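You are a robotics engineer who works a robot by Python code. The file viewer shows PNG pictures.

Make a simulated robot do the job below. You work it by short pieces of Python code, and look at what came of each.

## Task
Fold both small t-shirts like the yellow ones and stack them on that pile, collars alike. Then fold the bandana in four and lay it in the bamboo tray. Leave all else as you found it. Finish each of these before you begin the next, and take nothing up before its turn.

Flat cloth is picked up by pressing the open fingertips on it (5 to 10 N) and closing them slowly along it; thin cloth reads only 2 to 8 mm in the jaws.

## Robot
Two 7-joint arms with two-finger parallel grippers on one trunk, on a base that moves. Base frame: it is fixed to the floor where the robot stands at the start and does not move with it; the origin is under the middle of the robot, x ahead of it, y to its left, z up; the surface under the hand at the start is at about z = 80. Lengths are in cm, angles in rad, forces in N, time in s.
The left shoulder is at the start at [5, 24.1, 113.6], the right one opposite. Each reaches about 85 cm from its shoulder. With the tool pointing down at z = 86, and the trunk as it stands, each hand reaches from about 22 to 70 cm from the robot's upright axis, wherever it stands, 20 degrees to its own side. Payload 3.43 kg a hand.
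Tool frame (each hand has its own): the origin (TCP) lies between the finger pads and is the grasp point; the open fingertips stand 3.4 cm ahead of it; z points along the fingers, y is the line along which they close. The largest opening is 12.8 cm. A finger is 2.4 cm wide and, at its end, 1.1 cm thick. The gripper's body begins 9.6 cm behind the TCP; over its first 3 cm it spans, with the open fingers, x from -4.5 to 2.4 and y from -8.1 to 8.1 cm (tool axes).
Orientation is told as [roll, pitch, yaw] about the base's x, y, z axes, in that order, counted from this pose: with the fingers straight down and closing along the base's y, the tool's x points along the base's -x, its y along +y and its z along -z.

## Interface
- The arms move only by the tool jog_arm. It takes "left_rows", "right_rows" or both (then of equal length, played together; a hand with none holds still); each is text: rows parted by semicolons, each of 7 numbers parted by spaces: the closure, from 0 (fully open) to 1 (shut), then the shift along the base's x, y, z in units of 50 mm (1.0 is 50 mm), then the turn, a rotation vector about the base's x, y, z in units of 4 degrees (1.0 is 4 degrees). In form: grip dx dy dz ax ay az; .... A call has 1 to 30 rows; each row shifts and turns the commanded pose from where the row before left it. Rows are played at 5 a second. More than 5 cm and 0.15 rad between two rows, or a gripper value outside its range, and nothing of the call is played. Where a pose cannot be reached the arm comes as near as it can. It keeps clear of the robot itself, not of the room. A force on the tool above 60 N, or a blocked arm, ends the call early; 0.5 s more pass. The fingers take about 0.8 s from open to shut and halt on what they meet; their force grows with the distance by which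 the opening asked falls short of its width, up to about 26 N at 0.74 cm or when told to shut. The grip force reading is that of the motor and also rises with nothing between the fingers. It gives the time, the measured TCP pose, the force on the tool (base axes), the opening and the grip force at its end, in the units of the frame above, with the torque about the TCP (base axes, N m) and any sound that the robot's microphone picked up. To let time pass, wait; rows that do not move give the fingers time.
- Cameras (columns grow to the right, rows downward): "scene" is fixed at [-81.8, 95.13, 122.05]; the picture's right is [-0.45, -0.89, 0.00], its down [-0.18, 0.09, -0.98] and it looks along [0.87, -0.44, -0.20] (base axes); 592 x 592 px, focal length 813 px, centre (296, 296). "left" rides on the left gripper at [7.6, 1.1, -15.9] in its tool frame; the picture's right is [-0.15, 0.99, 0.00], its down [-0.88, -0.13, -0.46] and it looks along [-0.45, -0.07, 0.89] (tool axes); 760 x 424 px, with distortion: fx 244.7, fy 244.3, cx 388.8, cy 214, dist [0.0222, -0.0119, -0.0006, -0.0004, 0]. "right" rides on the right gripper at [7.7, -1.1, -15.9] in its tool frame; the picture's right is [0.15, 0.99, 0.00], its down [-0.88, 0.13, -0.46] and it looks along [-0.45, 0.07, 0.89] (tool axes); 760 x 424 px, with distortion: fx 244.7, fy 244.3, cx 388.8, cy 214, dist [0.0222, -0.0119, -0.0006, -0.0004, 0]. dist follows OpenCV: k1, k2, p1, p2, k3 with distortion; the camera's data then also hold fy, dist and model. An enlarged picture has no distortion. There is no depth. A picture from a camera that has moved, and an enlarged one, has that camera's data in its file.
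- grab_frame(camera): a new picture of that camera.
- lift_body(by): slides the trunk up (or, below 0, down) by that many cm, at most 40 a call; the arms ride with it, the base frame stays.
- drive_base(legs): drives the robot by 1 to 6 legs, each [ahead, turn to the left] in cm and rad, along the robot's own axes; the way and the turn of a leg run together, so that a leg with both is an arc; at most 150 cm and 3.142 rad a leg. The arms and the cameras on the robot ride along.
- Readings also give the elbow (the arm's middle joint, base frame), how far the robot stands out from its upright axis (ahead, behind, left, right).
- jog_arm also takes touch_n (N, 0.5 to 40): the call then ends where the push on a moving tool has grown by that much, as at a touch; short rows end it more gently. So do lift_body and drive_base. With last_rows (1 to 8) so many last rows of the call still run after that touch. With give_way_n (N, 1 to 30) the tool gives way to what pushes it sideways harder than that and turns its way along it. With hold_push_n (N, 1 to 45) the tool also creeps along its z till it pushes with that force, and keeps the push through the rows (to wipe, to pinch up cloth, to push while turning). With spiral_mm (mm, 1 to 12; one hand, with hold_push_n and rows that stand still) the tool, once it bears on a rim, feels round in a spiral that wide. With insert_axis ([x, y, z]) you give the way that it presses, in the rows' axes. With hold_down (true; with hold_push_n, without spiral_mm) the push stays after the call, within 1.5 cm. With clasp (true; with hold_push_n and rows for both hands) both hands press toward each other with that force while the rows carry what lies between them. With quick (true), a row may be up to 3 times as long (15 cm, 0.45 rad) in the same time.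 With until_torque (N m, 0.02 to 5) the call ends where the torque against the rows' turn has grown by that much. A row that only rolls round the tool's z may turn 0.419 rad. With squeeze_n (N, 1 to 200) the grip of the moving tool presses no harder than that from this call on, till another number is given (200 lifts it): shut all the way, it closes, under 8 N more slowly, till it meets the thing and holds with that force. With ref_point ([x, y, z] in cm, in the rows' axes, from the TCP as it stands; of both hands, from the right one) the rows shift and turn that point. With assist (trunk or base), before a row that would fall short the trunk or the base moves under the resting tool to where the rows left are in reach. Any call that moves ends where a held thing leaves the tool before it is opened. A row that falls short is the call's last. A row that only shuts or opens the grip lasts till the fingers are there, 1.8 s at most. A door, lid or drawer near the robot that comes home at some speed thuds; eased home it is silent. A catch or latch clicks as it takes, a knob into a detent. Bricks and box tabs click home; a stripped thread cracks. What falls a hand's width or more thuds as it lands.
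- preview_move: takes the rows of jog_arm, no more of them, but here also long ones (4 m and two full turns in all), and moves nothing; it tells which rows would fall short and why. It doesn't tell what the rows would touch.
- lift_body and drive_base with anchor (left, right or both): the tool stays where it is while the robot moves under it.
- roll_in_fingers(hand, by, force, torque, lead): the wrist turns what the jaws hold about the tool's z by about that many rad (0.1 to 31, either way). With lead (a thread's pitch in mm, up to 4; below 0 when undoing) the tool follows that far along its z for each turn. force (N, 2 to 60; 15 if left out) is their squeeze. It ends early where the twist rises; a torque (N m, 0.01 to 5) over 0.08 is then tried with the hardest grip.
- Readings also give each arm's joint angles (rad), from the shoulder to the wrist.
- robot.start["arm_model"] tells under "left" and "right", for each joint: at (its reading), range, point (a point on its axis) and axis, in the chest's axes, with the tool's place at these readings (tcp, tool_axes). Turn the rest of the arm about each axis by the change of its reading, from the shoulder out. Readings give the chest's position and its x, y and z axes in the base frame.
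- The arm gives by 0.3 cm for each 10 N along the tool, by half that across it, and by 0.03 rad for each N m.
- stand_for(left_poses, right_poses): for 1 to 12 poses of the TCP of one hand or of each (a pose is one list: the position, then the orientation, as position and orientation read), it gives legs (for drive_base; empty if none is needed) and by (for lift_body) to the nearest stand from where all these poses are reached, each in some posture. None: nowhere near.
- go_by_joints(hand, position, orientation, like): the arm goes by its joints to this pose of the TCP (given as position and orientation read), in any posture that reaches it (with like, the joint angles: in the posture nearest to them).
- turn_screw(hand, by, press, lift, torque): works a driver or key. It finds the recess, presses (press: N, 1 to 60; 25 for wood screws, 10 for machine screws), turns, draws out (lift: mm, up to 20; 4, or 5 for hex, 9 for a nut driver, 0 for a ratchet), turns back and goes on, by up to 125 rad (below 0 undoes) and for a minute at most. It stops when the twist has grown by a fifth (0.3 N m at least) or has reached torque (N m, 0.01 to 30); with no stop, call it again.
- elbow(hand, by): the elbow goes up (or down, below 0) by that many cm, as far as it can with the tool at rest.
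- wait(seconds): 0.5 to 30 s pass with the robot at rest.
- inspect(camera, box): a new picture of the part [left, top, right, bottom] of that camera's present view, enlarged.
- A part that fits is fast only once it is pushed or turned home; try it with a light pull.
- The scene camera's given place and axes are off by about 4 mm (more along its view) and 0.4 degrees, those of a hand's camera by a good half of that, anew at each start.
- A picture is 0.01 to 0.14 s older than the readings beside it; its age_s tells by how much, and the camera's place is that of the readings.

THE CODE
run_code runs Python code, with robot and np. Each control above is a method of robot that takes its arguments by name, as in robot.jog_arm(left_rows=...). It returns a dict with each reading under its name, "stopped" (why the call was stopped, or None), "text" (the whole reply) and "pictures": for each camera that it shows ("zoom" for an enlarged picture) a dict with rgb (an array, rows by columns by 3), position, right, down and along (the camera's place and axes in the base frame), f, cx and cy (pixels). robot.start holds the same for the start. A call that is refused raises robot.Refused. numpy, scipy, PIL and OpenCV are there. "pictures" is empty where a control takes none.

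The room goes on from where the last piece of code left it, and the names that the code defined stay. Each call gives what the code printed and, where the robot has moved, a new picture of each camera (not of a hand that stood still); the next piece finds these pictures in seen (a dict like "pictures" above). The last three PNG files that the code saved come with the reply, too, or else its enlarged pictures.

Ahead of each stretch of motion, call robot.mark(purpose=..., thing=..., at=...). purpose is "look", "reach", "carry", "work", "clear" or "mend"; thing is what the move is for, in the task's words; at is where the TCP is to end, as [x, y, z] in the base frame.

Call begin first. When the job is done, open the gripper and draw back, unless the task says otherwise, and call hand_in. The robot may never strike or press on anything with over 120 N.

Request:
begin()

```text
The code runs in /workdir/runs/start0.
clock: 0.0
left_position: [28.88, 33.25, 103.85]
left_orientation: [0.002, 0.0, 0.0]
left_ft_force: [0.0, 0.0, 0.0]
left_torque: [0.0, 0.0, 0.0]
left_width: 12.81
left_gripper_force: 0.0
left_joint angles: [0.068, 1.948, 0.312, 2.281, -1.04, 1.599, -2.377]
left_elbow: [6.1, 52.7, 125.61]
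right_position: [44.0, 2.05, 102.18]
right_orientation: [0.003, 0.002, -0.002]
right_ft_force: [0.0, 0.0, 0.0]
right_torque: [0.0, 0.0, 0.0]
right_width: 12.81
right_gripper_force: 0.1
right_joint angles: [1.677, 0.113, -1.312, 1.44, -1.496, 1.848, -1.789]
right_elbow: [35.8, -25.7, 117.3]
trunk travel left (down, up): [-30.7, 9.4]
robot x, y, heading: [0.04, 0.13, 0.009]
stands out: [48.0, 28.0, 60.0, 32.0]
chest position: [0.0, 0.0, 113.57]
chest axes: [[1.0, 0.0, 0.0], [0.0, 1.0, 0.0], [0.0, 0.0, 1.0]]
at 0 s; pictures: scene, right, left
```

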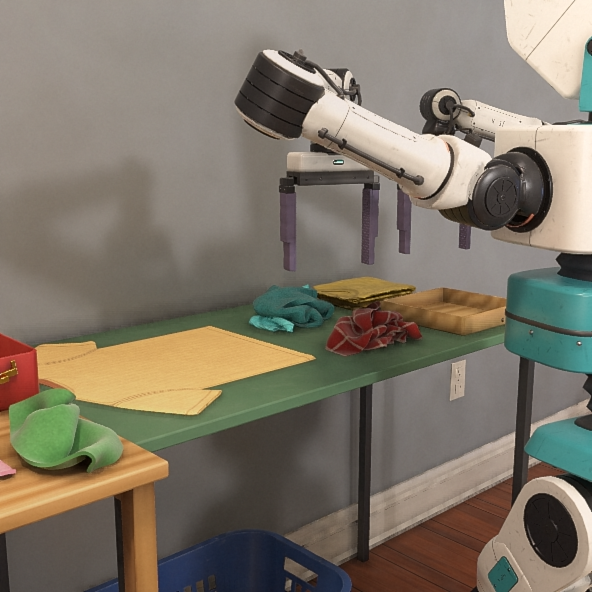

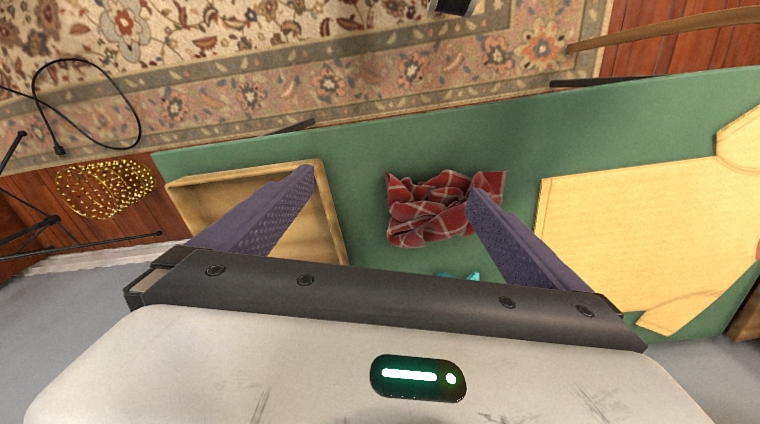

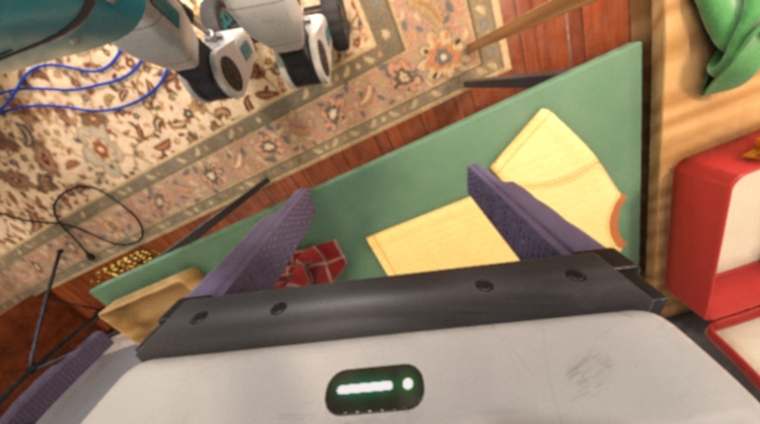

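```python
from PIL import Image
import cv2
print(robot.start.keys())
for k,p in robot.start['pictures'].items():
    print(k,{a:(b if a!='rgb' else b.shape) for a,b in p.items()})
a=robot.inspect(camera='scene',box=[230,250,430,370])
b=robot.inspect(camera='scene',box=[0,290,330,450])
c=robot.inspect(camera='scene',box=[300,255,510,355])
print(robot.start['arm_model'])
```

```text
dict_keys(['stopped', 'text', 'clock', 'left_position', 'left_orientation', 'left_ft_force', 'left_torque', 'left_width', 'left_gripper_force', 'left_joint angles', 'left_elbow', 'right_position', 'right_orientation', 'right_ft_force', 'right_torque', 'right_width', 'right_gripper_force', 'right_joint angles', 'right_elbow', 'trunk travel left (down, up)', 'robot x, y, heading', 'stands out', 'chest position', 'chest axes', 'pictures', 'arm_model'])
scene {'position': array([-81.8 ,  95.13, 122.05]), 'right': array([-0.4513, -0.8924,  0.    ]), 'down': array([-0.1798,  0.0909, -0.9795]), 'along': array([ 0.8741, -0.442 , -0.2015]), 'f': 813.3, 'cx': 296.0, 'cy': 296.0, 'age_s': 0.115, 'rgb': (592, 592, 3)}
right {'position': array([ 36.35,   0.87, 118.21]), 'right': array([-0.1451,  0.9894,  0.0043]), 'down': array([0.8816, 0.1273, 0.4545]), 'along': array([ 0.4491,  0.0697, -0.8907]), 'f': 244.7, 'cx': 388.8, 'cy': 214.0, 'fy': 244.3, 'dist': array([ 0.0222, -0.0119, -0.0006, -0.0004,  0.    ]), 'model': 'radial', 'age_s': 0.096, 'rgb': (424, 760, 3)}
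left {'position': array([ 21.21,  34.33, 119.78]), 'right': array([0.1453, 0.9894, 0.0016]), 'down': array([ 0.8812, -0.1301,  0.4545]), 'along': array([ 0.4499, -0.0646, -0.8907]), 'f': 244.7, 'cx': 388.8, 'cy': 214.0, 'fy': 244.3, 'dist': array([ 0.0222, -0.0119, -0.0006, -0.0004,  0.    ]), 'model': 'radial', 'age_s': 0.106, 'rgb': (424, 760, 3)}
{'left': {'at': [0.06824, 1.94709, 0.31311, 2.28115, -1.04004, 1.59907, -2.37644], 'range': [[-1.15192, 2.96706], [-0.40143, 2.56563], [-2.56563, 2.56563], [0.03491, 2.51327], [-2.86234, 2.86234], [-2.00713, 2.00713], [-3.00197, 3.00197]], 'point': [[5.0, 17.67, 0.0], [5.0, 24.11, 0.0], [4.77, 32.76, 3.41], [6.08, 52.72, 12.07], [14.18, 47.34, 13.34], [28.89, 33.21, 13.88], [28.89, 33.22, 8.38]], 'axis': [[0.0, -1.0, 0.0], [0.9977, 0.0, 0.0681], [0.025, -0.93, -0.3667], [0.3675, 0.3497, -0.8618], [-0.7212, 0.6923, -0.0267], [0.6925, 0.7214, 0.0006], [0.0007, -0.0015, 1.0]], 'slides': [False, False, False, False, False, False, False], 'tcp': [28.88, 33.25, -9.72], 'tool_axes': [[-1.0, -0.0002, 0.0007], [-0.0002, 1.0, 0.0015], [-0.0007, 0.0015, -1.0]]}, 'right': {'at': [1.67656, 0.11327, -1.31301, 1.44007, -1.49627, 1.84761, -1.78826], 'range': [[-1.15192, 2.96706], [-0.40143, 2.56563], [-2.56563, 2.56563], [0.03491, 2.51327], [-2.86234, 2.86234], [-2.00713, 2.00713], [-3.00197, 3.00197]], 'point': [[5.0, -17.68, 0.0], [5.0, -24.12, 0.0], [14.19, -25.17, 0.98], [35.79, -25.7, 3.78], [39.75, -17.17, 6.57], [44.03, 1.96, 12.21], [44.02, 1.98, 6.71]], 'axis': [[0.0, -1.0, 0.0], [0.1055, 0.0, -0.9944], [0.988, -0.1131, 0.1048], [-0.1307, -0.2532, 0.9585], [0.2099, 0.9378, 0.2764], [-0.976, 0.2179, 0.0021], [-0.0014, 0.0036, -1.0]], 'slides': [False, False, False, False, False, False, False], 'tcp': [44.0, 2.05, -11.39], 'tool_axes':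 [[-1.0, 0.0022, 0.0014], [0.0022, 1.0, 0.0036], [-0.0014, 0.0036, -1.0]]}}
at 0 s; pictures: 002_zoom.png, 003_zoom.png, 004_zoom.png
```

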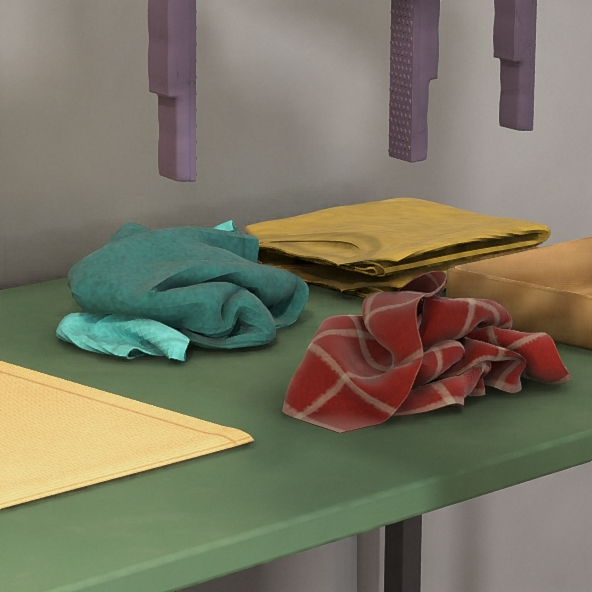

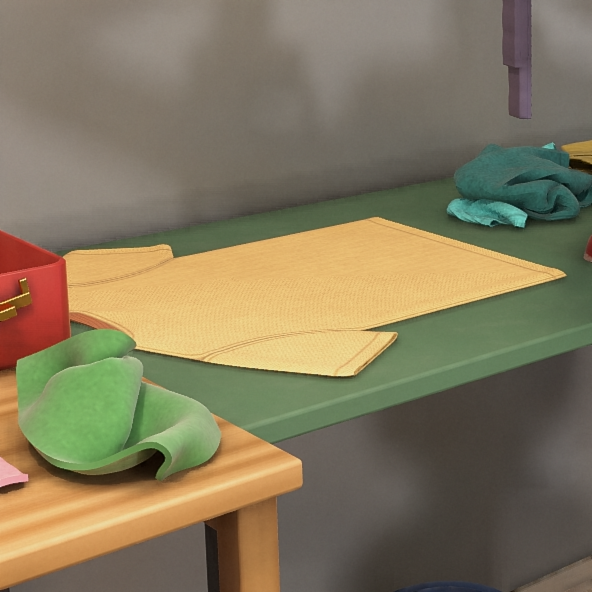

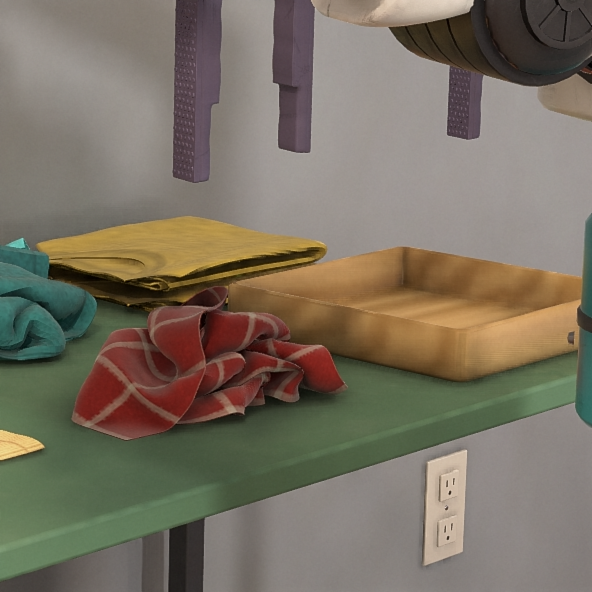

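```python
import numpy as np, cv2
from PIL import Image, ImageDraw
from scipy.spatial.transform import Rotation as Rot
def proj(p,P):
    P=np.asarray(P,float); d=P-np.asarray(p['position'])
    x=d@np.asarray(p['right']); y=d@np.asarray(p['down']); z=d@np.asarray(p['along'])
    z=np.where(z<1e-3,np.nan,z)
    x=x/z;y=y/z
    if p.get('dist') is not None:
        k1,k2,p1,p2,k3=p['dist']; r2=x*x+y*y
        r2c=np.minimum(r2,3.6)
        rad=1+k1*r2c+k2*r2c**2+k3*r2c**3
        x,y=x*rad+2*p1*x*y+p2*(r2+2*x*x), y*rad+p1*(r2+2*y*y)+2*p2*x*y
    return np.stack([p['f']*x+p['cx'],p.get('fy',p['f'])*y+p['cy']],-1)
def ray(p,u,v):
    x=(u-p['cx'])/p['f']; y=(v-p['cy'])/p.get('fy',p['f'])
    if p.get('dist') is not None:
        k1,k2,p1,p2,k3=p['dist']; x0,y0=x,y
        for i in range(30):
            r2=x*x+y*y; rad=1+k1*r2+k2*r2**2+k3*r2**3
            x=(x0-2*p1*x*y-p2*(r2+2*x*x))/rad; y=(y0-p1*(r2+2*y*y)-2*p2*x*y)/rad
    d=np.asarray(p['along'])+x*np.asarray(p['right'])+y*np.asarray(p['down'])
    return np.asarray(p['position'],float), d/np.linalg.norm(d)
def onz(p,u,v,z=80):
    o,d=ray(p,u,v); return o+d*(z-o[2])/d[2]
def tri(*obs):
    A=np.zeros((3,3));b=np.zeros(3);R=[]
    for p,u,v in obs:
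        o,d=ray(p,u,v);M=np.eye(3)-np.outer(d,d);A+=M;b+=M@o;R.append((o,M))
    X=np.linalg.solve(A,b)
    return X.round(2),[round(float(np.linalg.norm(M@(X-o))),2) for o,M in R]
def ortho(p,xr=(15,95),yr=(-60,75),z=80,s=8,grid=10,name=None,pts=None):
    # top view: up = +x, left = +y
    H=int((xr[1]-xr[0])*s);W=int((yr[1]-yr[0])*s)
    X=xr[1]-(np.arange(H)+.5)/s; Y=yr[1]-(np.arange(W)+.5)/s
    XX,YY=np.meshgrid(X,Y,indexing='ij')
    uv=proj(p,np.stack([XX,YY,np.full_like(XX,z)],-1)); uv=np.nan_to_num(uv,nan=-100).astype(np.float32)-0.5
    im=cv2.remap(np.ascontiguousarray(p['rgb']).astype(np.uint8),uv[...,0],uv[...,1],cv2.INTER_CUBIC)
    I=Image.fromarray(im);D=ImageDraw.Draw(I,'RGBA')
    if grid:
        for x in range(int(np.ceil(xr[0]/grid)*grid),int(xr[1])+1,grid):
            r=(xr[1]-x)*s;D.line([(0,r),(W,r)],fill=(255,255,255,70));D.text((2,r-11),'x%d'%x,fill=(255,255,0,255))
        for y in range(int(np.ceil(yr[0]/grid)*grid),int(yr[1])+1,grid):
            c=(yr[1]-y)*s;D.line([(c,0),(c,H)],fill=(255,255,255,70));D.text((c+2,2),'y%d'%y,fill=(255,255,0,255))
    if pts is not None:
        for q in pts:
            r=(xr[1]-q[0])*s;c=(yr[1]-q[1])*s;D.ellipse([c-3,r-3,c+3,r+3],outline=(255,0,255,255))
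    if name:I.save(name)
    return I
P0=robot.start['pictures']
ortho(P0['right'],name='o_r.png');ortho(P0['left'],name='o_l.png');ortho(P0['scene'],name='o_s.png')
print(tri((P0['scene'],315,358),(P0['right'],541,178),(P0['left'],366,238)))
print(tri((P0['scene'],222,391),(P0['right'],717,133),(P0['left'],490,168)))
```

```text
(array([45.37, 26.74, 80.77]), [0.16, 0.1, 0.23])
(array([34.99, 49.29, 80.92]), [0.16, 0.29, 0.3])
at 0 s; pictures: o_r.png, o_l.png, o_s.png
```

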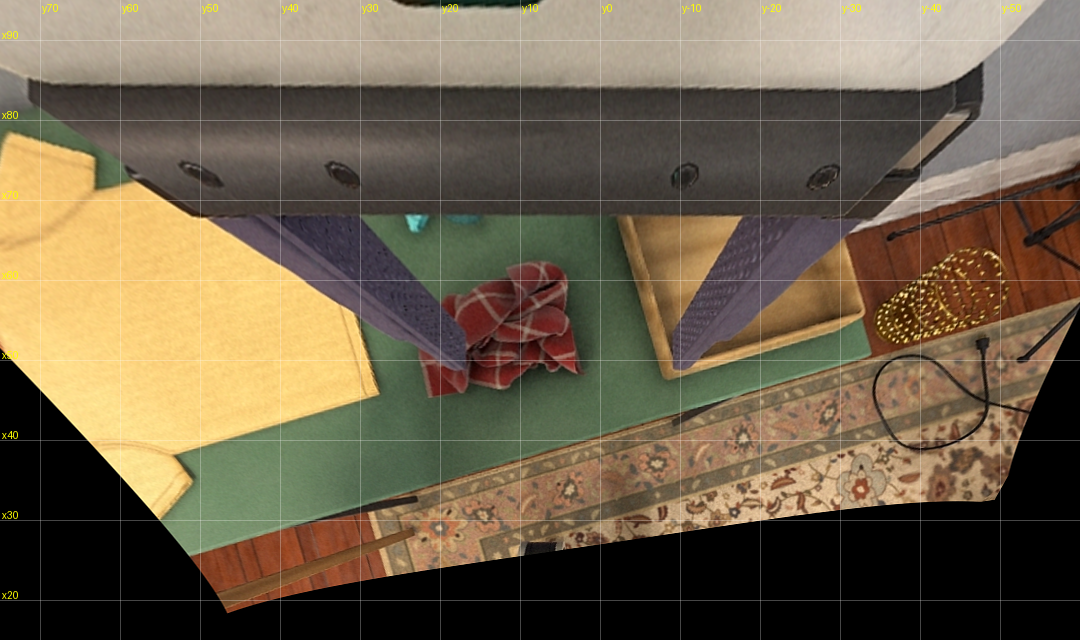

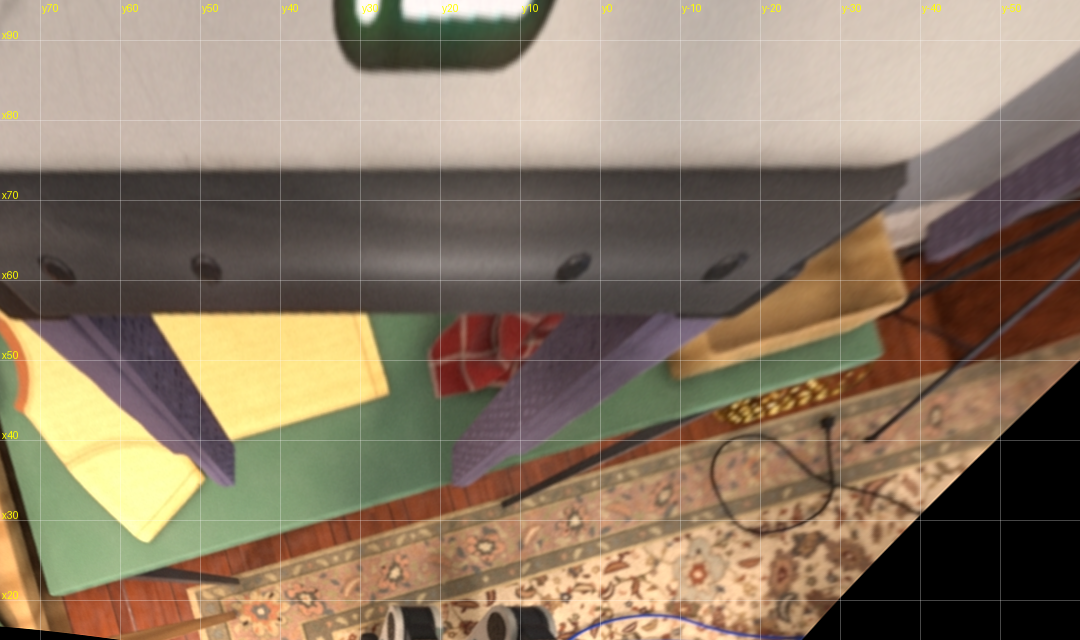

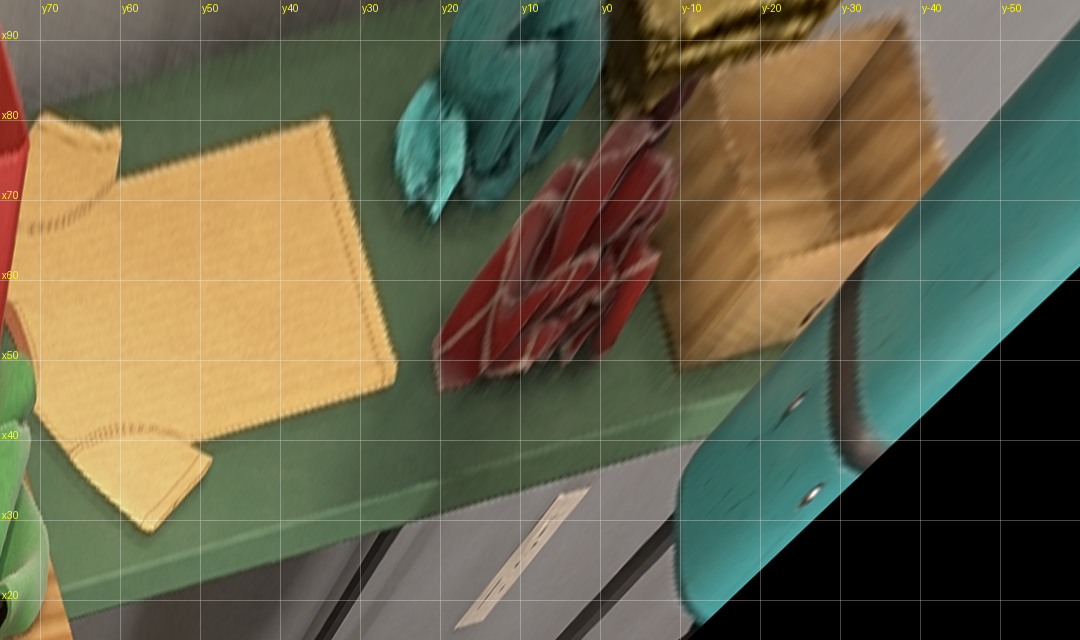

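```python
a=robot.inspect(camera='scene',box=[310,245,420,355]); Za=a['pictures']['zoom']
b=robot.inspect(camera='scene',box=[310,260,370,320]); Zb=b['pictures']['zoom']
c=robot.inspect(camera='scene',box=[240,255,340,355]); Zc=c['pictures']['zoom']
print({k:v for k,v in Za.items() if k!='rgb'},Za['rgb'].shape)
```

```text
{'position': array([-81.8 ,  95.13, 122.05]), 'right': array([-0.4513, -0.8924,  0.    ]), 'down': array([-0.1798,  0.0909, -0.9795]), 'along': array([ 0.8741, -0.442 , -0.2015]), 'f': 4376.8, 'cx': -75.3, 'cy': 274.5, 'age_s': 0.115} (592, 592, 3)
at 0 s; pictures: 005_zoom.png, 006_zoom.png, 007_zoom.png
```

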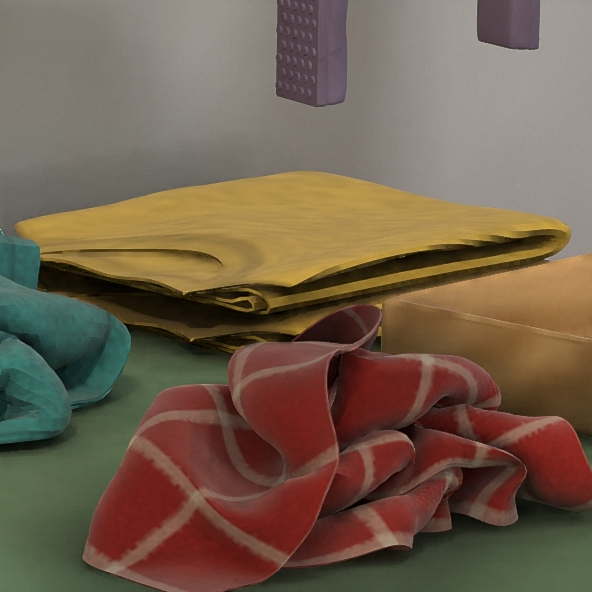

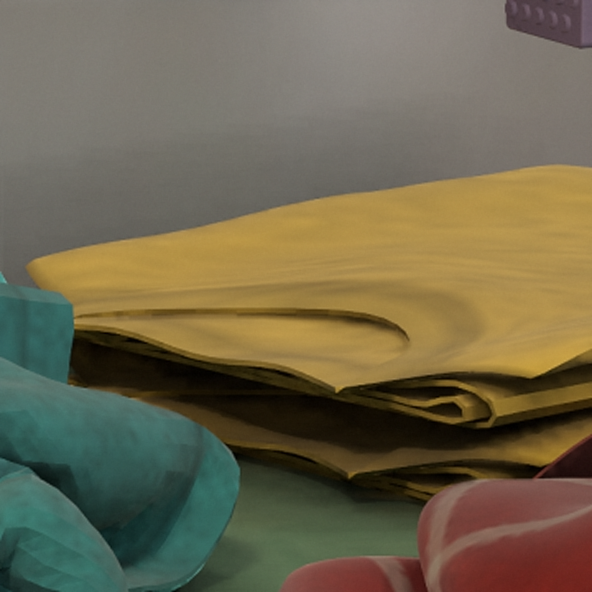

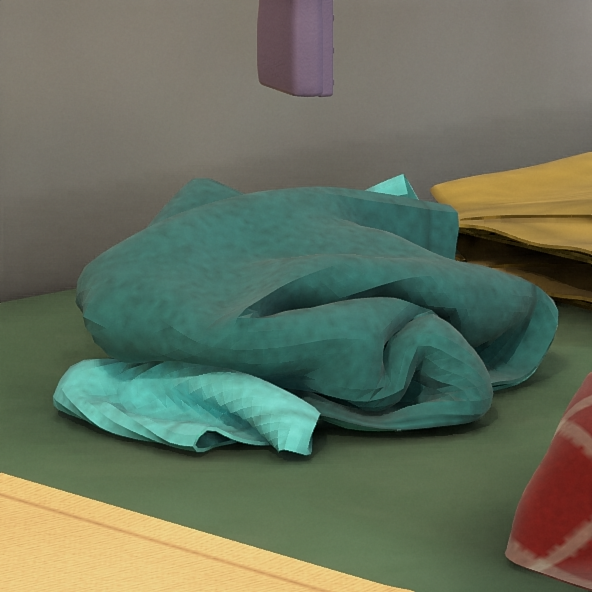

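```python
S=P0['scene'];Rr=P0['right'];Ll=P0['left']
ZT=80.6
a=onz(Ll,641,43,ZT);b=onz(Rr,150,153,ZT);c=onz(Ll,90,291,ZT);print(a,b,c)
TH=float(np.arctan2((b-a)[0],-(b-a)[1]));print('TH',TH)
def T(P):
    P=np.asarray(P,float);c,s=np.cos(TH),np.sin(TH)
    return np.stack([P[...,0]*c+P[...,1]*s,-P[...,0]*s+P[...,1]*c,P[...,2]],-1)
def B(P):
    P=np.asarray(P,float);c,s=np.cos(TH),np.sin(TH)
    return np.stack([P[...,0]*c-P[...,1]*s,P[...,0]*s+P[...,1]*c,P[...,2]],-1)
np.set_printoptions(precision=2,suppress=True,linewidth=150)
print('corners',T(a),T(b))
print('near-left leg foot',T(onz(Ll,465,84,0)),'near-right leg foot',T(onz(Ll,267,182,0)),T(onz(Rr,315,122,0)),T(onz(Rr,550,83,0)))
print('far right leg foot',T(onz(S,363,560,0)))
print('wood leg foot',T(onz(Ll,467,50,0)),T(onz(Rr,568,49,0)))
for z in (80,83,86): print('wood corner',z,T(onz(S,168,462,z)),T(onz(Ll,652,100,z)))
for z in (20,25,30): print('basket',z,T(onz(S,350,580,z)),T(onz(S,255,532,z)))
print('back edge',T(onz(S,100,332,ZT)),T(onz(S,240,305,ZT)))
print('base wheels',T(onz(Ll,340,48,5)),T(onz(Ll,330,60,10)))
for P in [(0,0,95),(10,0,95),(15,0,95),(20,0,95),(0,0,80),(10,0,80),(15,0,80),(20,0,80),(20,0,50),(30,0,50)]: print(P,proj(S,P))
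def orthoT(p,ur=(30,105),vr=(-55,70),z=None,s=8,grid=10,name=None,pts=None,lines=None):
    z=ZT if z is None else z
    H=int((ur[1]-ur[0])*s);W=int((vr[1]-vr[0])*s)
    X=ur[1]-(np.arange(H)+.5)/s; Y=vr[1]-(np.arange(W)+.5)/s
    XX,YY=np.meshgrid(X,Y,indexing='ij')
    uv=proj(p,B(np.stack([XX,YY,np.full_like(XX,z)],-1))); uv=np.nan_to_num(uv,nan=-100).astype(np.float32)-0.5
    im=cv2.remap(np.ascontiguousarray(p['rgb']).astype(np.uint8),uv[...,0],uv[...,1],cv2.INTER_CUBIC)
    I=Image.fromarray(im);D=ImageDraw.Draw(I,'RGBA')
    if grid:
        for x in range(int(np.ceil(ur[0]/grid)*grid),int(ur[1])+1,grid):
            r=(ur[1]-x)*s;D.line([(0,r),(W,r)],fill=(255,255,255,80));D.rectangle([0,r-11,26,r],fill=(0,0,0,160));D.text((2,r-11),'u%d'%x,fill=(255,255,0,255))
        for y in range(int(np.ceil(vr[0]/grid)*grid),int(vr[1])+1,grid):
            c=(vr[1]-y)*s;D.line([(c,0),(c,H)],fill=(255,255,255,80));D.rectangle([c,0,c+26,12],fill=(0,0,0,160));D.text((c+2,1),'v%d'%y,fill=(255,255,0,255))
    if pts is not None:
        for q in pts:
            r=(ur[1]-q[0])*s;c=(vr[1]-q[1])*s;D.ellipse([c-3,r-3,c+3,r+3],outline=(255,0,255,255))
    if name:I.save(name)
    return I
orthoT(Za,ur=(60,110),vr=(-55,-5),z=85.5,s=10,name='pile.png')
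z=robot.inspect(camera='left',box=[520,130,700,310])['pictures']['zoom'];Image.fromarray(z['rgb']).save('collar.png')
z=robot.inspect(camera='scene',box=[296,296,592,592])['pictures']['zoom'];Image.fromarray(z['rgb']).save('under.png')
```

```text
[20.77306483 68.1481328  80.6       ] [ 50.24348636 -33.34641335  80.6       ] [ 49.97579718 -33.89309965  80.6       ]
TH 0.28259368898840254
corners [38.95 59.65 80.6 ] [ 38.95 -46.03  80.6 ]
near-left leg foot [42.1  57.76  0.  ] near-right leg foot [ 42.93 -47.22   0.  ] [ 43.99 -43.7    0.  ] [42.67 59.15  0.  ]
far right leg foot [ 91.8  -46.51   0.  ]
wood leg foot [30.66 61.94 -0.  ] [31.25 64.39  0.  ]
wood corner 80 [31.09 59.16 80.  ] [47.43 61.62 80.  ]
wood corner 83 [25.16 63.09 83.  ] [46.11 59.01 83.  ]
wood corner 86 [19.23 67.01 86.  ] [44.79 56.41 86.  ]
basket 20 [ 64.27 -11.4   20.  ] [ 96.68 -10.1   20.  ]
basket 25 [58.57 -5.24 25.  ] [89.4  -4.01 25.  ]
basket 30 [52.88  0.91 30.  ] [82.11  2.08 30.  ]
back edge [95.94 31.91 80.6 ] [96.63 -6.15 80.6 ]
base wheels [ 9.5  15.78  5.  ] [12.1  10.94 10.  ]
(0, 0, 95) [623.9  317.46]
(10, 0, 95) [572.73 304.55]
(15, 0, 95) [549.69 298.73]
(20, 0, 95) [528.12 293.29]
(0, 0, 80) [615.78 414.86]
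(10, 0, 80) [566.34 395.73]
(15, 0, 80) [544.01 387.1 ]
(20, 0, 80) [523.09 379.  ]
(20, 0, 50) [513.65 539.75]
(30, 0, 50) [477.53 516.46]
at 0 s; pictures: pile.png, collar.png, under.png
```

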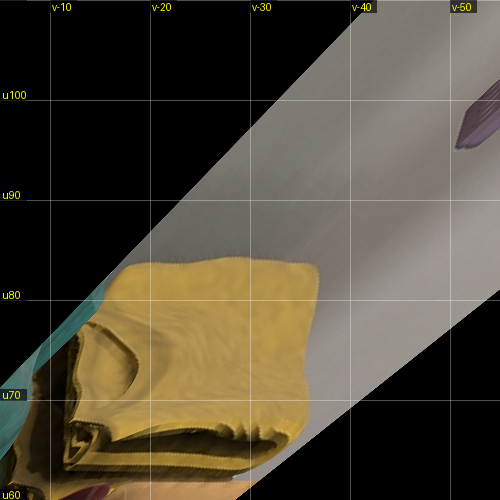

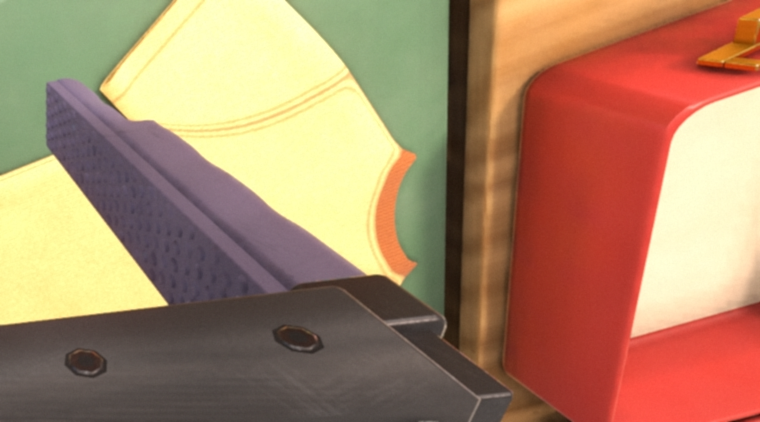

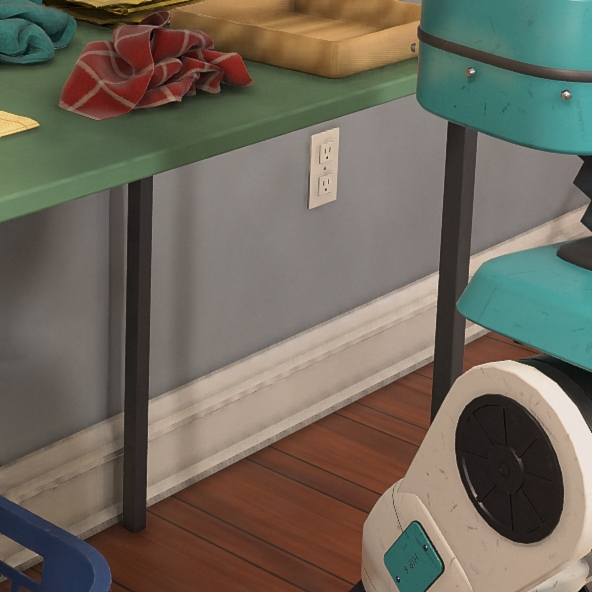

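```python
R0=np.diag([-1.,1,-1])
st=dict(robot.start); GR={'left':0.0,'right':0.0}
def upd(r):
    for k,v in r.items():
        if k!='pictures': st[k]=v
    return r
RzT=Rot.from_euler('z',TH)
def ori(yaw=0,fwd=0,left=0):
    # table frame, degrees: yaw about z, then fingers tipped forward (+u) / to the left (+v)
    t=Rot.from_rotvec(np.radians([left,-fwd,0]))
    return t*Rot.from_euler('z',np.radians(yaw))
def pose(h):
    p=T(np.array(st[h+'_position'],float)); r=RzT.inv()*Rot.from_euler('xyz',st[h+'_orientation']); return p,r
def toolz(r): return r.apply([0,0,-1.])
def tip(h,L=3.4):
    p,r=pose(h); return p+L*toolz(r)
def W(tp,r,w=None,L=3.4):
    # waypoint by fingertip place (table frame), orientation, opening cm
    return (np.array(tp,float),r,w)
def show(r=None):
    for h in ('left','right'):
        p,q=pose(h)
        print(h,'tip',tip(h),'z',toolz(q),'y',q.apply([0,1,0]),'w',st[h+'_width'],'gf',st[h+'_gripper_force'],'F',T(np.array(st[h+'_ft_force'])),'j',np.array(st[h+'_joint angles']))
    x,y,hd=st['robot x, y, heading'];print('t',st['clock'],'robot',T([x,y,0])[:2],round(hd-TH,3),'chest z',st['chest position'][2],'stopped',st.get('stopped'))
from scipy.interpolate import PchipInterpolator
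def plan(L=None,R=None,step=3.0,rstep=0.11,nseg=None,smooth=True):
    hs={h:w for h,w in (('left',L),('right',R)) if w is not None}
    K=len(next(iter(hs.values())))
    data={}
    for h,ws in hs.items():
        assert len(ws)==K
        p,r=pose(h); ps=[tip(h)];rs=[r];gs=[GR[h]]
        for w in ws:
            ps.append(ps[-1] if w[0] is None else np.array(w[0],float)); rs.append(rs[-1] if w[1] is None else w[1])
            gs.append(gs[-1] if (len(w)<3 or w[2] is None) else float(np.clip(1-w[2]/12.8,0,1)))
        data[h]=(np.array(ps),rs,gs)
    ns=[]
    for k in range(K):
        n=1
        for h,(ps,rs,gs) in data.items():
            n=max(n,int(np.ceil(np.linalg.norm(ps[k+1]-ps[k])/step-1e-6)),int(np.ceil((rs[k+1]*rs[k].inv()).magnitude()/rstep-1e-6)))
        if nseg is not None and nseg[k]: n=max(n,nseg[k])
        ns.append(n)
    tk=np.concatenate([[0],np.cumsum(ns)]); out={}
    for h,(ps,rs,gs) in data.items():
        tt=np.arange(tk[-1]+1)
        P=PchipInterpolator(tk,ps)(tt) if (smooth and K>1) else np.stack([np.interp(tt,tk,ps[:,i]) for i in range(3)],1)
        Q=[rs[0]];G=[gs[0]]
        for k in range(K):
            d=(rs[k+1]*rs[k].inv()).as_rotvec()
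            for i in range(1,ns[k]+1):
                Q.append(Rot.from_rotvec(d*i/ns[k])*rs[k]);G.append(gs[k]+(gs[k+1]-gs[k])*i/ns[k])
        C=np.array([P[i]-3.4*toolz(Q[i]) for i in range(len(Q))])
        rows=[]
        for i in range(1,len(Q)):
            d=B(C[i]-C[i-1])/5; a=np.degrees(B((Q[i]*Q[i-1].inv()).as_rotvec()))/4
            rows.append([G[i],*d,*a])
        out[h]=np.array(rows)
    return out
def txt(rows): return '; '.join(' '.join('%.4f'%x for x in r) for r in rows)
def prev(L=None,R=None,**kw):
    o=plan(L,R,**kw); n=len(next(iter(o.values())))
    if n>30:
        k=int(np.ceil(n/30))
        for h in o:
            rr=[]
            for i in range(0,n,k):
                c=o[h][i:i+k]; q=Rot.identity()
                for x in c:q=Rot.from_rotvec(np.radians(4*x[4:]))*q
                rr.append([c[-1,0],*c[:,1:4].sum(0),*(np.degrees(q.as_rotvec())/4)])
            o[h]=np.array(rr)
    r=robot.preview_move(**{h+'_rows':txt(o[h]) for h in o}); print('preview',n,'rows:',r['text'][:600]); return r
def go(L=None,R=None,step=3.0,rstep=0.11,nseg=None,smooth=True,**kw):
    o=plan(L,R,step,rstep,nseg,smooth); n=len(next(iter(o.values())))
    for h in o:
        assert np.linalg.norm(o[h][:,1:4],axis=1).max()<=(3 if kw.get('quick') else 1.0),('too long',np.linalg.norm(o[h][:,1:4],axis=1).max())
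    nc=int(np.ceil(n/30)); b=np.linspace(0,n,nc+1).astype(int)
    for i in range(nc):
        r=upd(robot.jog_arm(**{h+'_rows':txt(o[h][b[i]:b[i+1]]) for h in o},**kw))
        for h in o: GR[h]=float(o[h][b[i+1]-1,0])
        if r['stopped']: print('STOPPED:',r['stopped']); break
    return r
def mark(purpose,thing,at): robot.mark(purpose=purpose,thing=thing,at=[float(x) for x in B(np.array(at,float)+[0,0,3.4])])
show()
wp=[([52,-22,106],ori(-5,28),8.0)]
prev(R=wp)
mark('look','pile of yellow t-shirts',wp[0][0])
r=go(R=wp);show();print(r['text'])
```

```text
left tip [ 37.01  23.88 100.45] z [ 0.  0. -1.] y [0.28 0.96 0.  ] w 12.81 gf 0.0 F [0. 0. 0.] j [ 0.07  1.95  0.31  2.28 -1.04  1.6  -2.38]
right tip [ 42.82 -10.29  98.78] z [-0.  0. -1.] y [0.28 0.96 0.  ] w 12.81 gf 0.1 F [0. 0. 0.] j [ 1.68  0.11 -1.31  1.44 -1.5   1.85 -1.79]
t 0.0 robot [0.07 0.11] -0.274 chest z 113.57 stopped None
preview 6 rows: every row is in reach
left tip [ 37.    23.89 100.45] z [ 0.  0. -1.] y [0.28 0.96 0.  ] w 12.81 gf 0.0 F [-0.52 -0.37  0.1 ] j [ 0.07  1.95  0.31  2.28 -1.04  1.6  -2.38]
right tip [ 52.04 -21.99 106.05] z [ 0.47  0.   -0.88] y [0.08 1.   0.04] w 8.0 gf 0.0 F [-0.73  0.   -1.  ] j [ 1.81  0.47 -1.36  1.64 -1.72  1.57 -2.16]
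t 1.7 robot [0.07 0.11] -0.274 chest z 113.49 stopped None
clock: 1.7
left_position: [28.87, 33.25, 103.85]
left_orientation: [0.002, 0.0, 0.0]
left_ft_force: [-0.4, -0.5, 0.1]
left_torque: [0.14, -0.2, 0.12]
left_width: 12.81
left_gripper_force: 0.0
left_joint angles: [0.07, 1.948, 0.314, 2.279, -1.038, 1.6, -2.377]
left_elbow: [6.1, 52.7, 125.61]
right_position: [54.57, -7.06, 109.05]
right_orientation: [0.047, -0.489, 0.185]
right_ft_force: [-0.7, -0.2, -1.0]
right_torque: [0.06, -0.28, -0.07]
right_width: 8.0
right_gripper_force: 0.0
right_joint angles: [1.81, 0.471, -1.36, 1.644, -1.717, 1.566, -2.164]
right_elbow: [32.6, -36.5, 120.6]
right joints allow a turn about the tool's z of: [5.236, -0.698]
trunk travel left (down, up): [-30.7, 9.4]
robot x, y, heading: [0.04, 0.13, 0.009]
stands out: [58.0, 28.0, 60.0, 43.0]
chest position: [0.0, 0.0, 113.49]
chest axes: [[1.0, 0.0, 0.0001], [0.0, 1.0, 0.0], [-0.0001, 0.0, 1.0]]
at 2 s; pictures: scene, right
```

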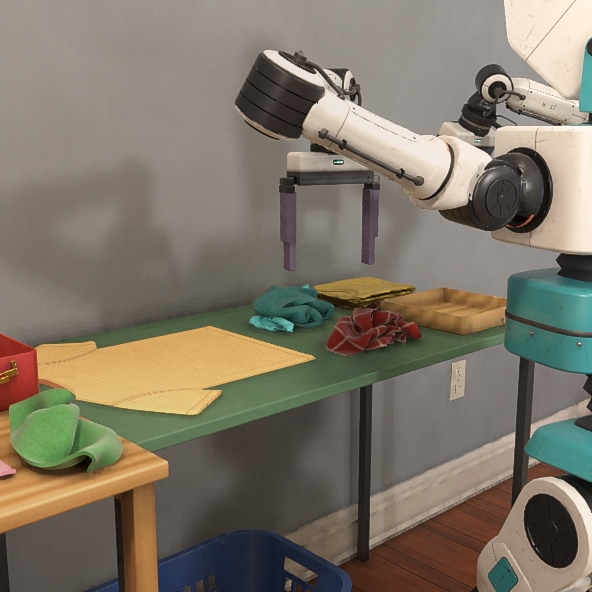

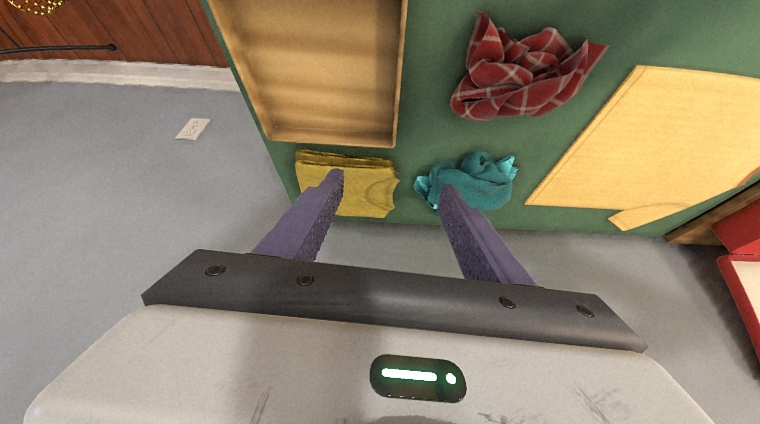

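```python
P1=dict(seen)
Zp=robot.inspect(camera='right',box=[280,140,420,225])['pictures']['zoom']
Zt=robot.inspect(camera='right',box=[400,138,530,225])['pictures']['zoom']
Image.fromarray(Zp['rgb']).save('zp.png');Image.fromarray(Zt['rgb']).save('zt.png')
orthoT(P1['right'],name='o1.png')
```

```text
at 2 s; pictures: zp.png, zt.png, o1.png
```

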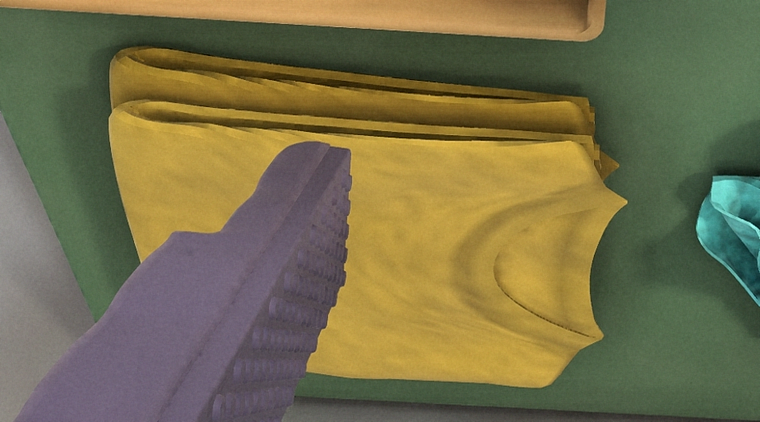

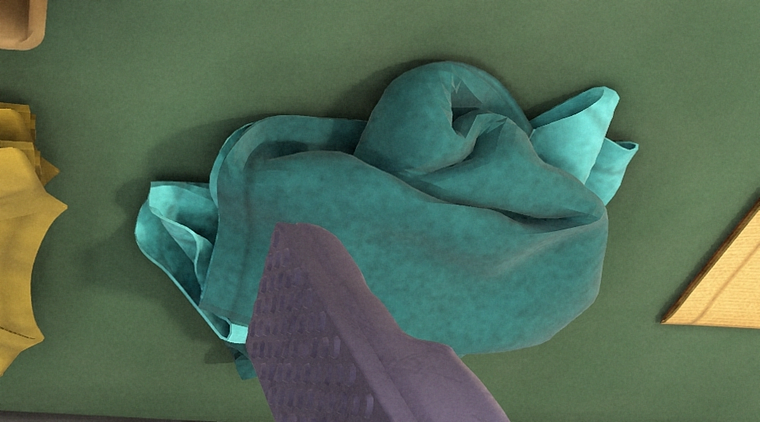

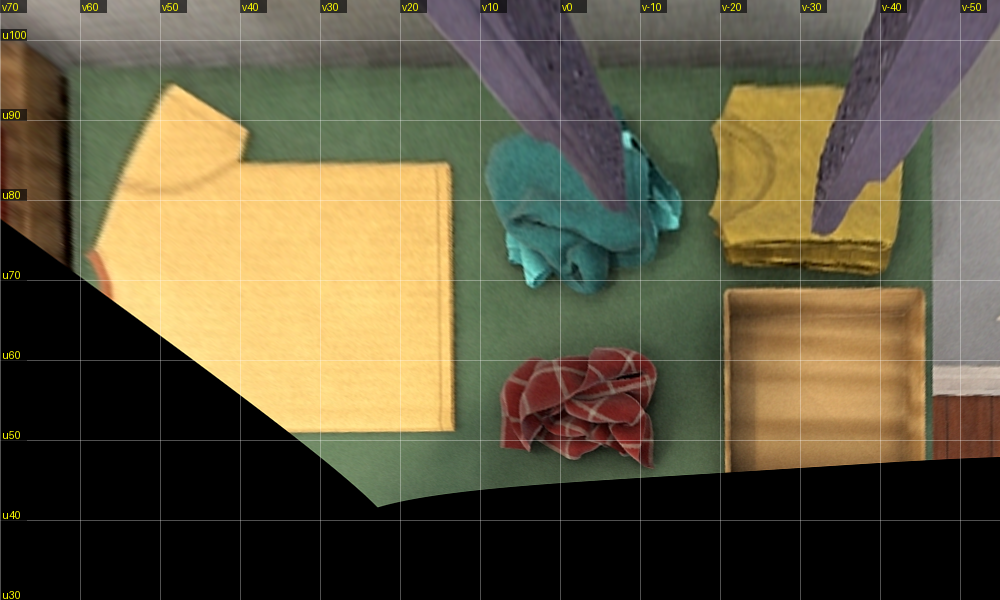

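```python
def triT(*o):
    X,e=tri(*o); return T(X),e
print('near collar tip',triT((Zp,627,204),(Za,184,293)))
print('far-left corner',triT((Zp,550,385),(Za,15,226)))
print('near-left corner top',triT((Zp,582,143),(Za,288,286)))
print('near-right',triT((Zp,112,112),(Za,570,232)))
print('lower collar tip',triT((Zp,620,167),(Za,190,341)))
for nm,uv in dict(nl=(582,143),fl=(550,385),nr=(112,112),c1=(627,204),c2=(603,338),neck=(497,265),fr=(300,376),r=(135,245)).items(): print(nm,T(onz(Zp,*uv,84)))
print('hem far',triT((P1['right'],524,204),(S,210,326)),'hem near',triT((P1['right'],638,66),(S,315,358),(Rr,541,178),(Ll,366,238)))
print('sleeve far',triT((P1['right'],623,231),(S,37,345)),triT((P1['right'],608,217),(S,94,342)))
print('teal cuff L',triT((Zt,612,90),(Zc,308,455)),triT((Zt,637,145),(Zc,197,448)))
print('teal cuff R',triT((Zt,235,335),(Zc,403,176)))
orthoT(Zt,ur=(62,98),vr=(-22,16),z=83,s=18,grid=5,name='ot.png')
orthoT(Zp,ur=(66,98),vr=(-46,-14),z=84,s=18,grid=5,name='op.png')
orthoT(Ll,ur=(35,75),vr=(5,65),s=14,grid=5,name='ol.png')
```

```text
near collar tip (array([ 74.74, -19.04,  83.68]), [0.28, 0.28])
far-left corner (array([ 87.92, -21.79,  84.4 ]), [0.28, 0.28])
near-left corner top (array([ 70.72, -21.21,  84.26]), [0.25, 0.25])
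near-right (array([ 70.66, -39.97,  84.1 ]), [0.31, 0.31])
lower collar tip (array([ 74.67, -19.36,  81.54]), [0.29, 0.29])
nl [ 71.31 -21.1   84.  ]
fl [ 88.99 -21.69  84.  ]
nr [ 71.13 -39.95  84.  ]
c1 [ 74.77 -18.95  84.  ]
c2 [ 84.57 -19.23  84.  ]
neck [ 79.36 -24.51  84.  ]
fr [ 89.39 -34.8   84.  ]
r [ 79.38 -41.    84.  ]
hem far (array([83.35, 12.99, 81.17]), [0.21, 0.21]) hem near (array([51.03, 13.06, 80.84]), [0.15, 0.18, 0.03, 0.26])
sleeve far (array([93.41, 47.02, 81.16]), [0.09, 0.09]) (array([87.51, 37.95, 81.08]), [0.1, 0.1])
teal cuff L (array([68.47,  3.14, 80.98]), [0.31, 0.31]) (array([71.43,  5.65, 81.08]), [0.24, 0.24])
teal cuff R (array([ 78.33, -11.08,  87.58]), [0.14, 0.14])
at 2 s; pictures: ot.png, op.png, ol.png
```

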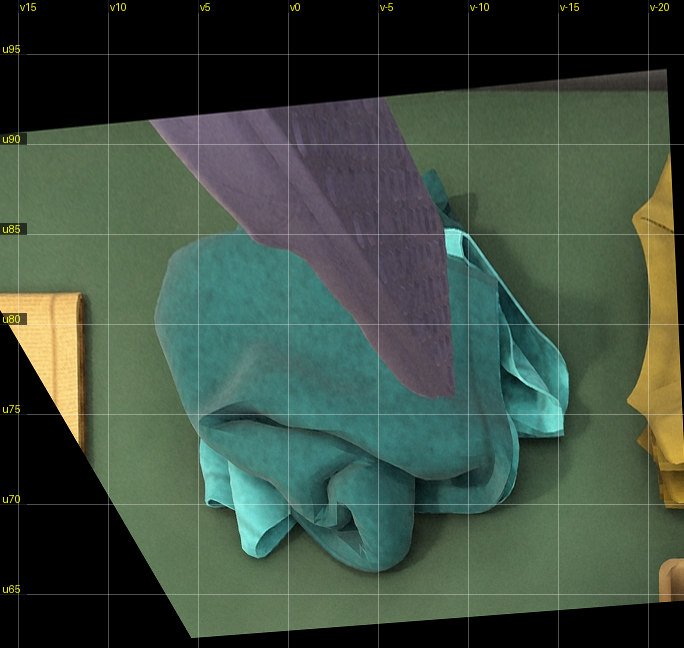

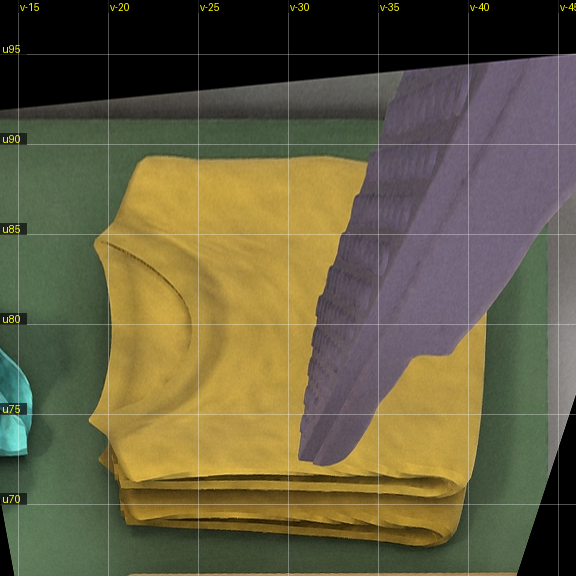

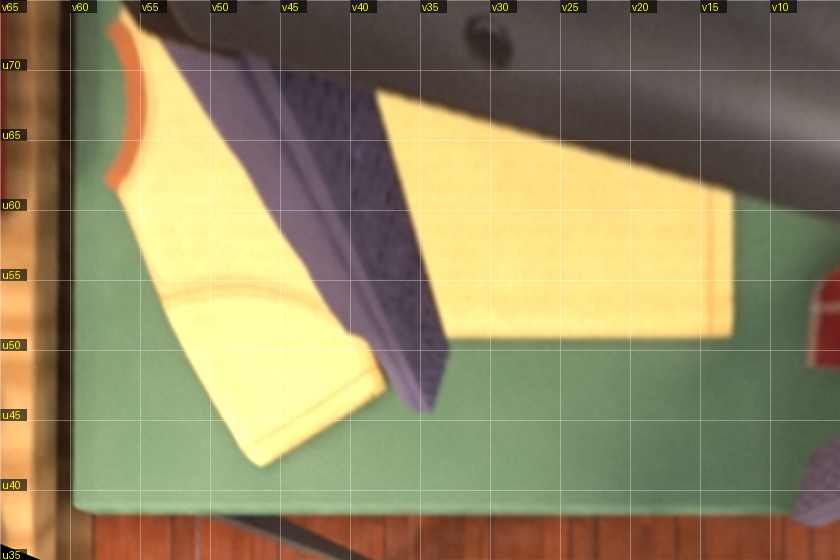

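```python
from scipy.optimize import fsolve
def rpose():
    x,y,hd=st['robot x, y, heading'];p=T([x,y,0]);return np.array([p[0],p[1],hd-TH])
def simlegs(legs,p=None,trace=False):
    p=rpose() if p is None else np.array(p,float);tr=[p.copy()]
    for d,a in legs:
        for i in range(20):
            h=p[2]+a/40;p=p+[d/20*np.cos(h),d/20*np.sin(h),a/20];tr.append(p.copy())
    return np.array(tr) if trace else p
f=lambda x:[[4,1.45],[x[0],0],[14,-(1.45+rpose()[2])],[x[1],0]]
x=fsolve(lambda x:simlegs(f(x))[:2]-[23,27],[10,5]);legs=f(x);print(legs);print(simlegs(legs,trace=True)[::10])
orthoT(Ll,ur=(-30,70),vr=(-100,80),z=0,s=4,grid=20,name='floorL.png')
orthoT(Rr,ur=(-30,70),vr=(-100,80),z=0,s=4,grid=20,name='floorR.png')
def PO(tp,r):
    c=np.array(tp,float)-3.4*toolz(r); return [float(a) for a in B(c)]+[float(a) for a in (RzT*r).as_euler('xyz')]
print(robot.stand_for(left_poses=[PO([46,45,80.6],ori(90)),PO([88,46,80.6],ori(90))],right_poses=[PO([52,16,80.6],ori(-90)),PO([83,16,80.6],ori(-90))])['text'])
print('red box',triT((S,36,349),(Ll,676,166)))
```

```text
[[4, 1.45], [np.float64(19.454489550145535), 0], [14, np.float64(-1.1764063110115974)], [np.float64(1.1684832507688336), 0]]
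[[ 0.07  0.11 -0.27]
 [ 2.02  0.29  0.45]
 [ 3.37  1.71  1.18]
 [ 7.11 10.69  1.18]
 [10.84 19.67  1.18]
 [15.23 25.    0.59]
 [21.83 27.    0.  ]
 [22.42 27.    0.  ]
 [23.   27.    0.  ]]
legs: None
by: None
red box (array([57.37, 61.75, 87.84]), [3.14, 3.14])
at 2 s; pictures: scene, floorL.png, floorR.png
```

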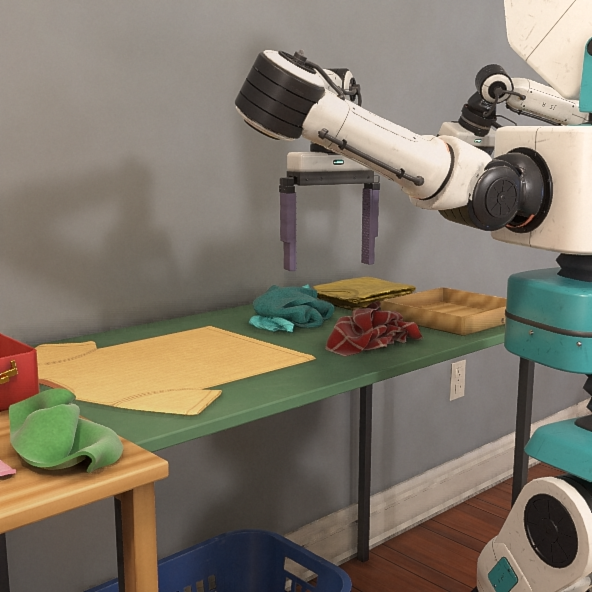

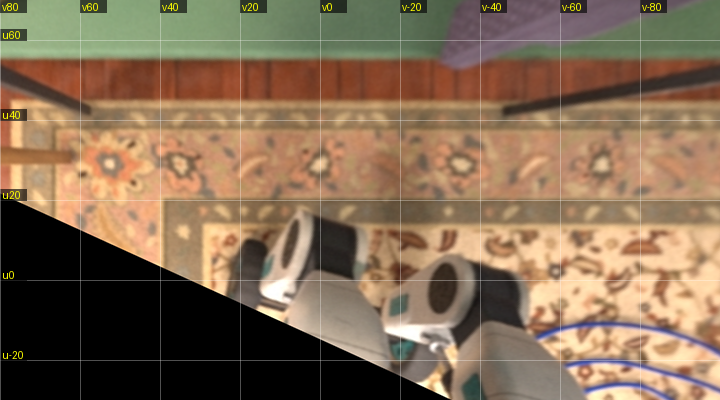

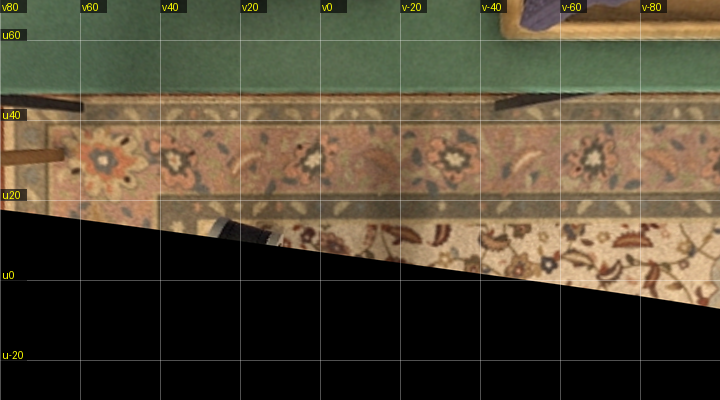

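```python
for lp,rp in [([[88,46]],[[83,16]]),([[85,46]],[[82,16]]),([[46,46],[82,46]],[[52,16],[80,16]]),([[46,46],[70,46]],[[52,16],[70,16]]),([[86,46]],None),([[90,46]],None),([[94,46]],None)]:
    kw=dict(left_poses=[PO(p+[80.6],ori(90)) for p in lp])
    if rp: kw['right_poses']=[PO(p+[80.6],ori(-90)) for p in rp]
    r=robot.stand_for(**kw); print(lp,rp,r.get('legs'),r.get('by'), simlegs(r['legs']) if r.get('legs') else None)
```

```text
[[88, 46]] [[83, 16]] None None None
[[85, 46]] [[82, 16]] None None None
[[46, 46], [82, 46]] [[52, 16], [80, 16]] None None None
[[46, 46], [70, 46]] [[52, 16], [70, 16]] [[0.0, 1.374], [38.24, 0.0], [0.0, -1.112]] 0.0 [17.41 34.2  -0.01]
[[86, 46]] None [[0.0, 1.374], [38.24, 0.0], [0.0, -1.897]] 0.0 [17.41 34.2  -0.8 ]
[[90, 46]] None [[0.0, 1.374], [38.24, 0.0], [0.0, -2.421]] 0.0 [17.41 34.2  -1.32]
[[94, 46]] None [[0.0, 1.374], [38.24, 0.0], [0.0, -2.421]] 0.0 [17.41 34.2  -1.32]
at 2 s; pictures: scene
```

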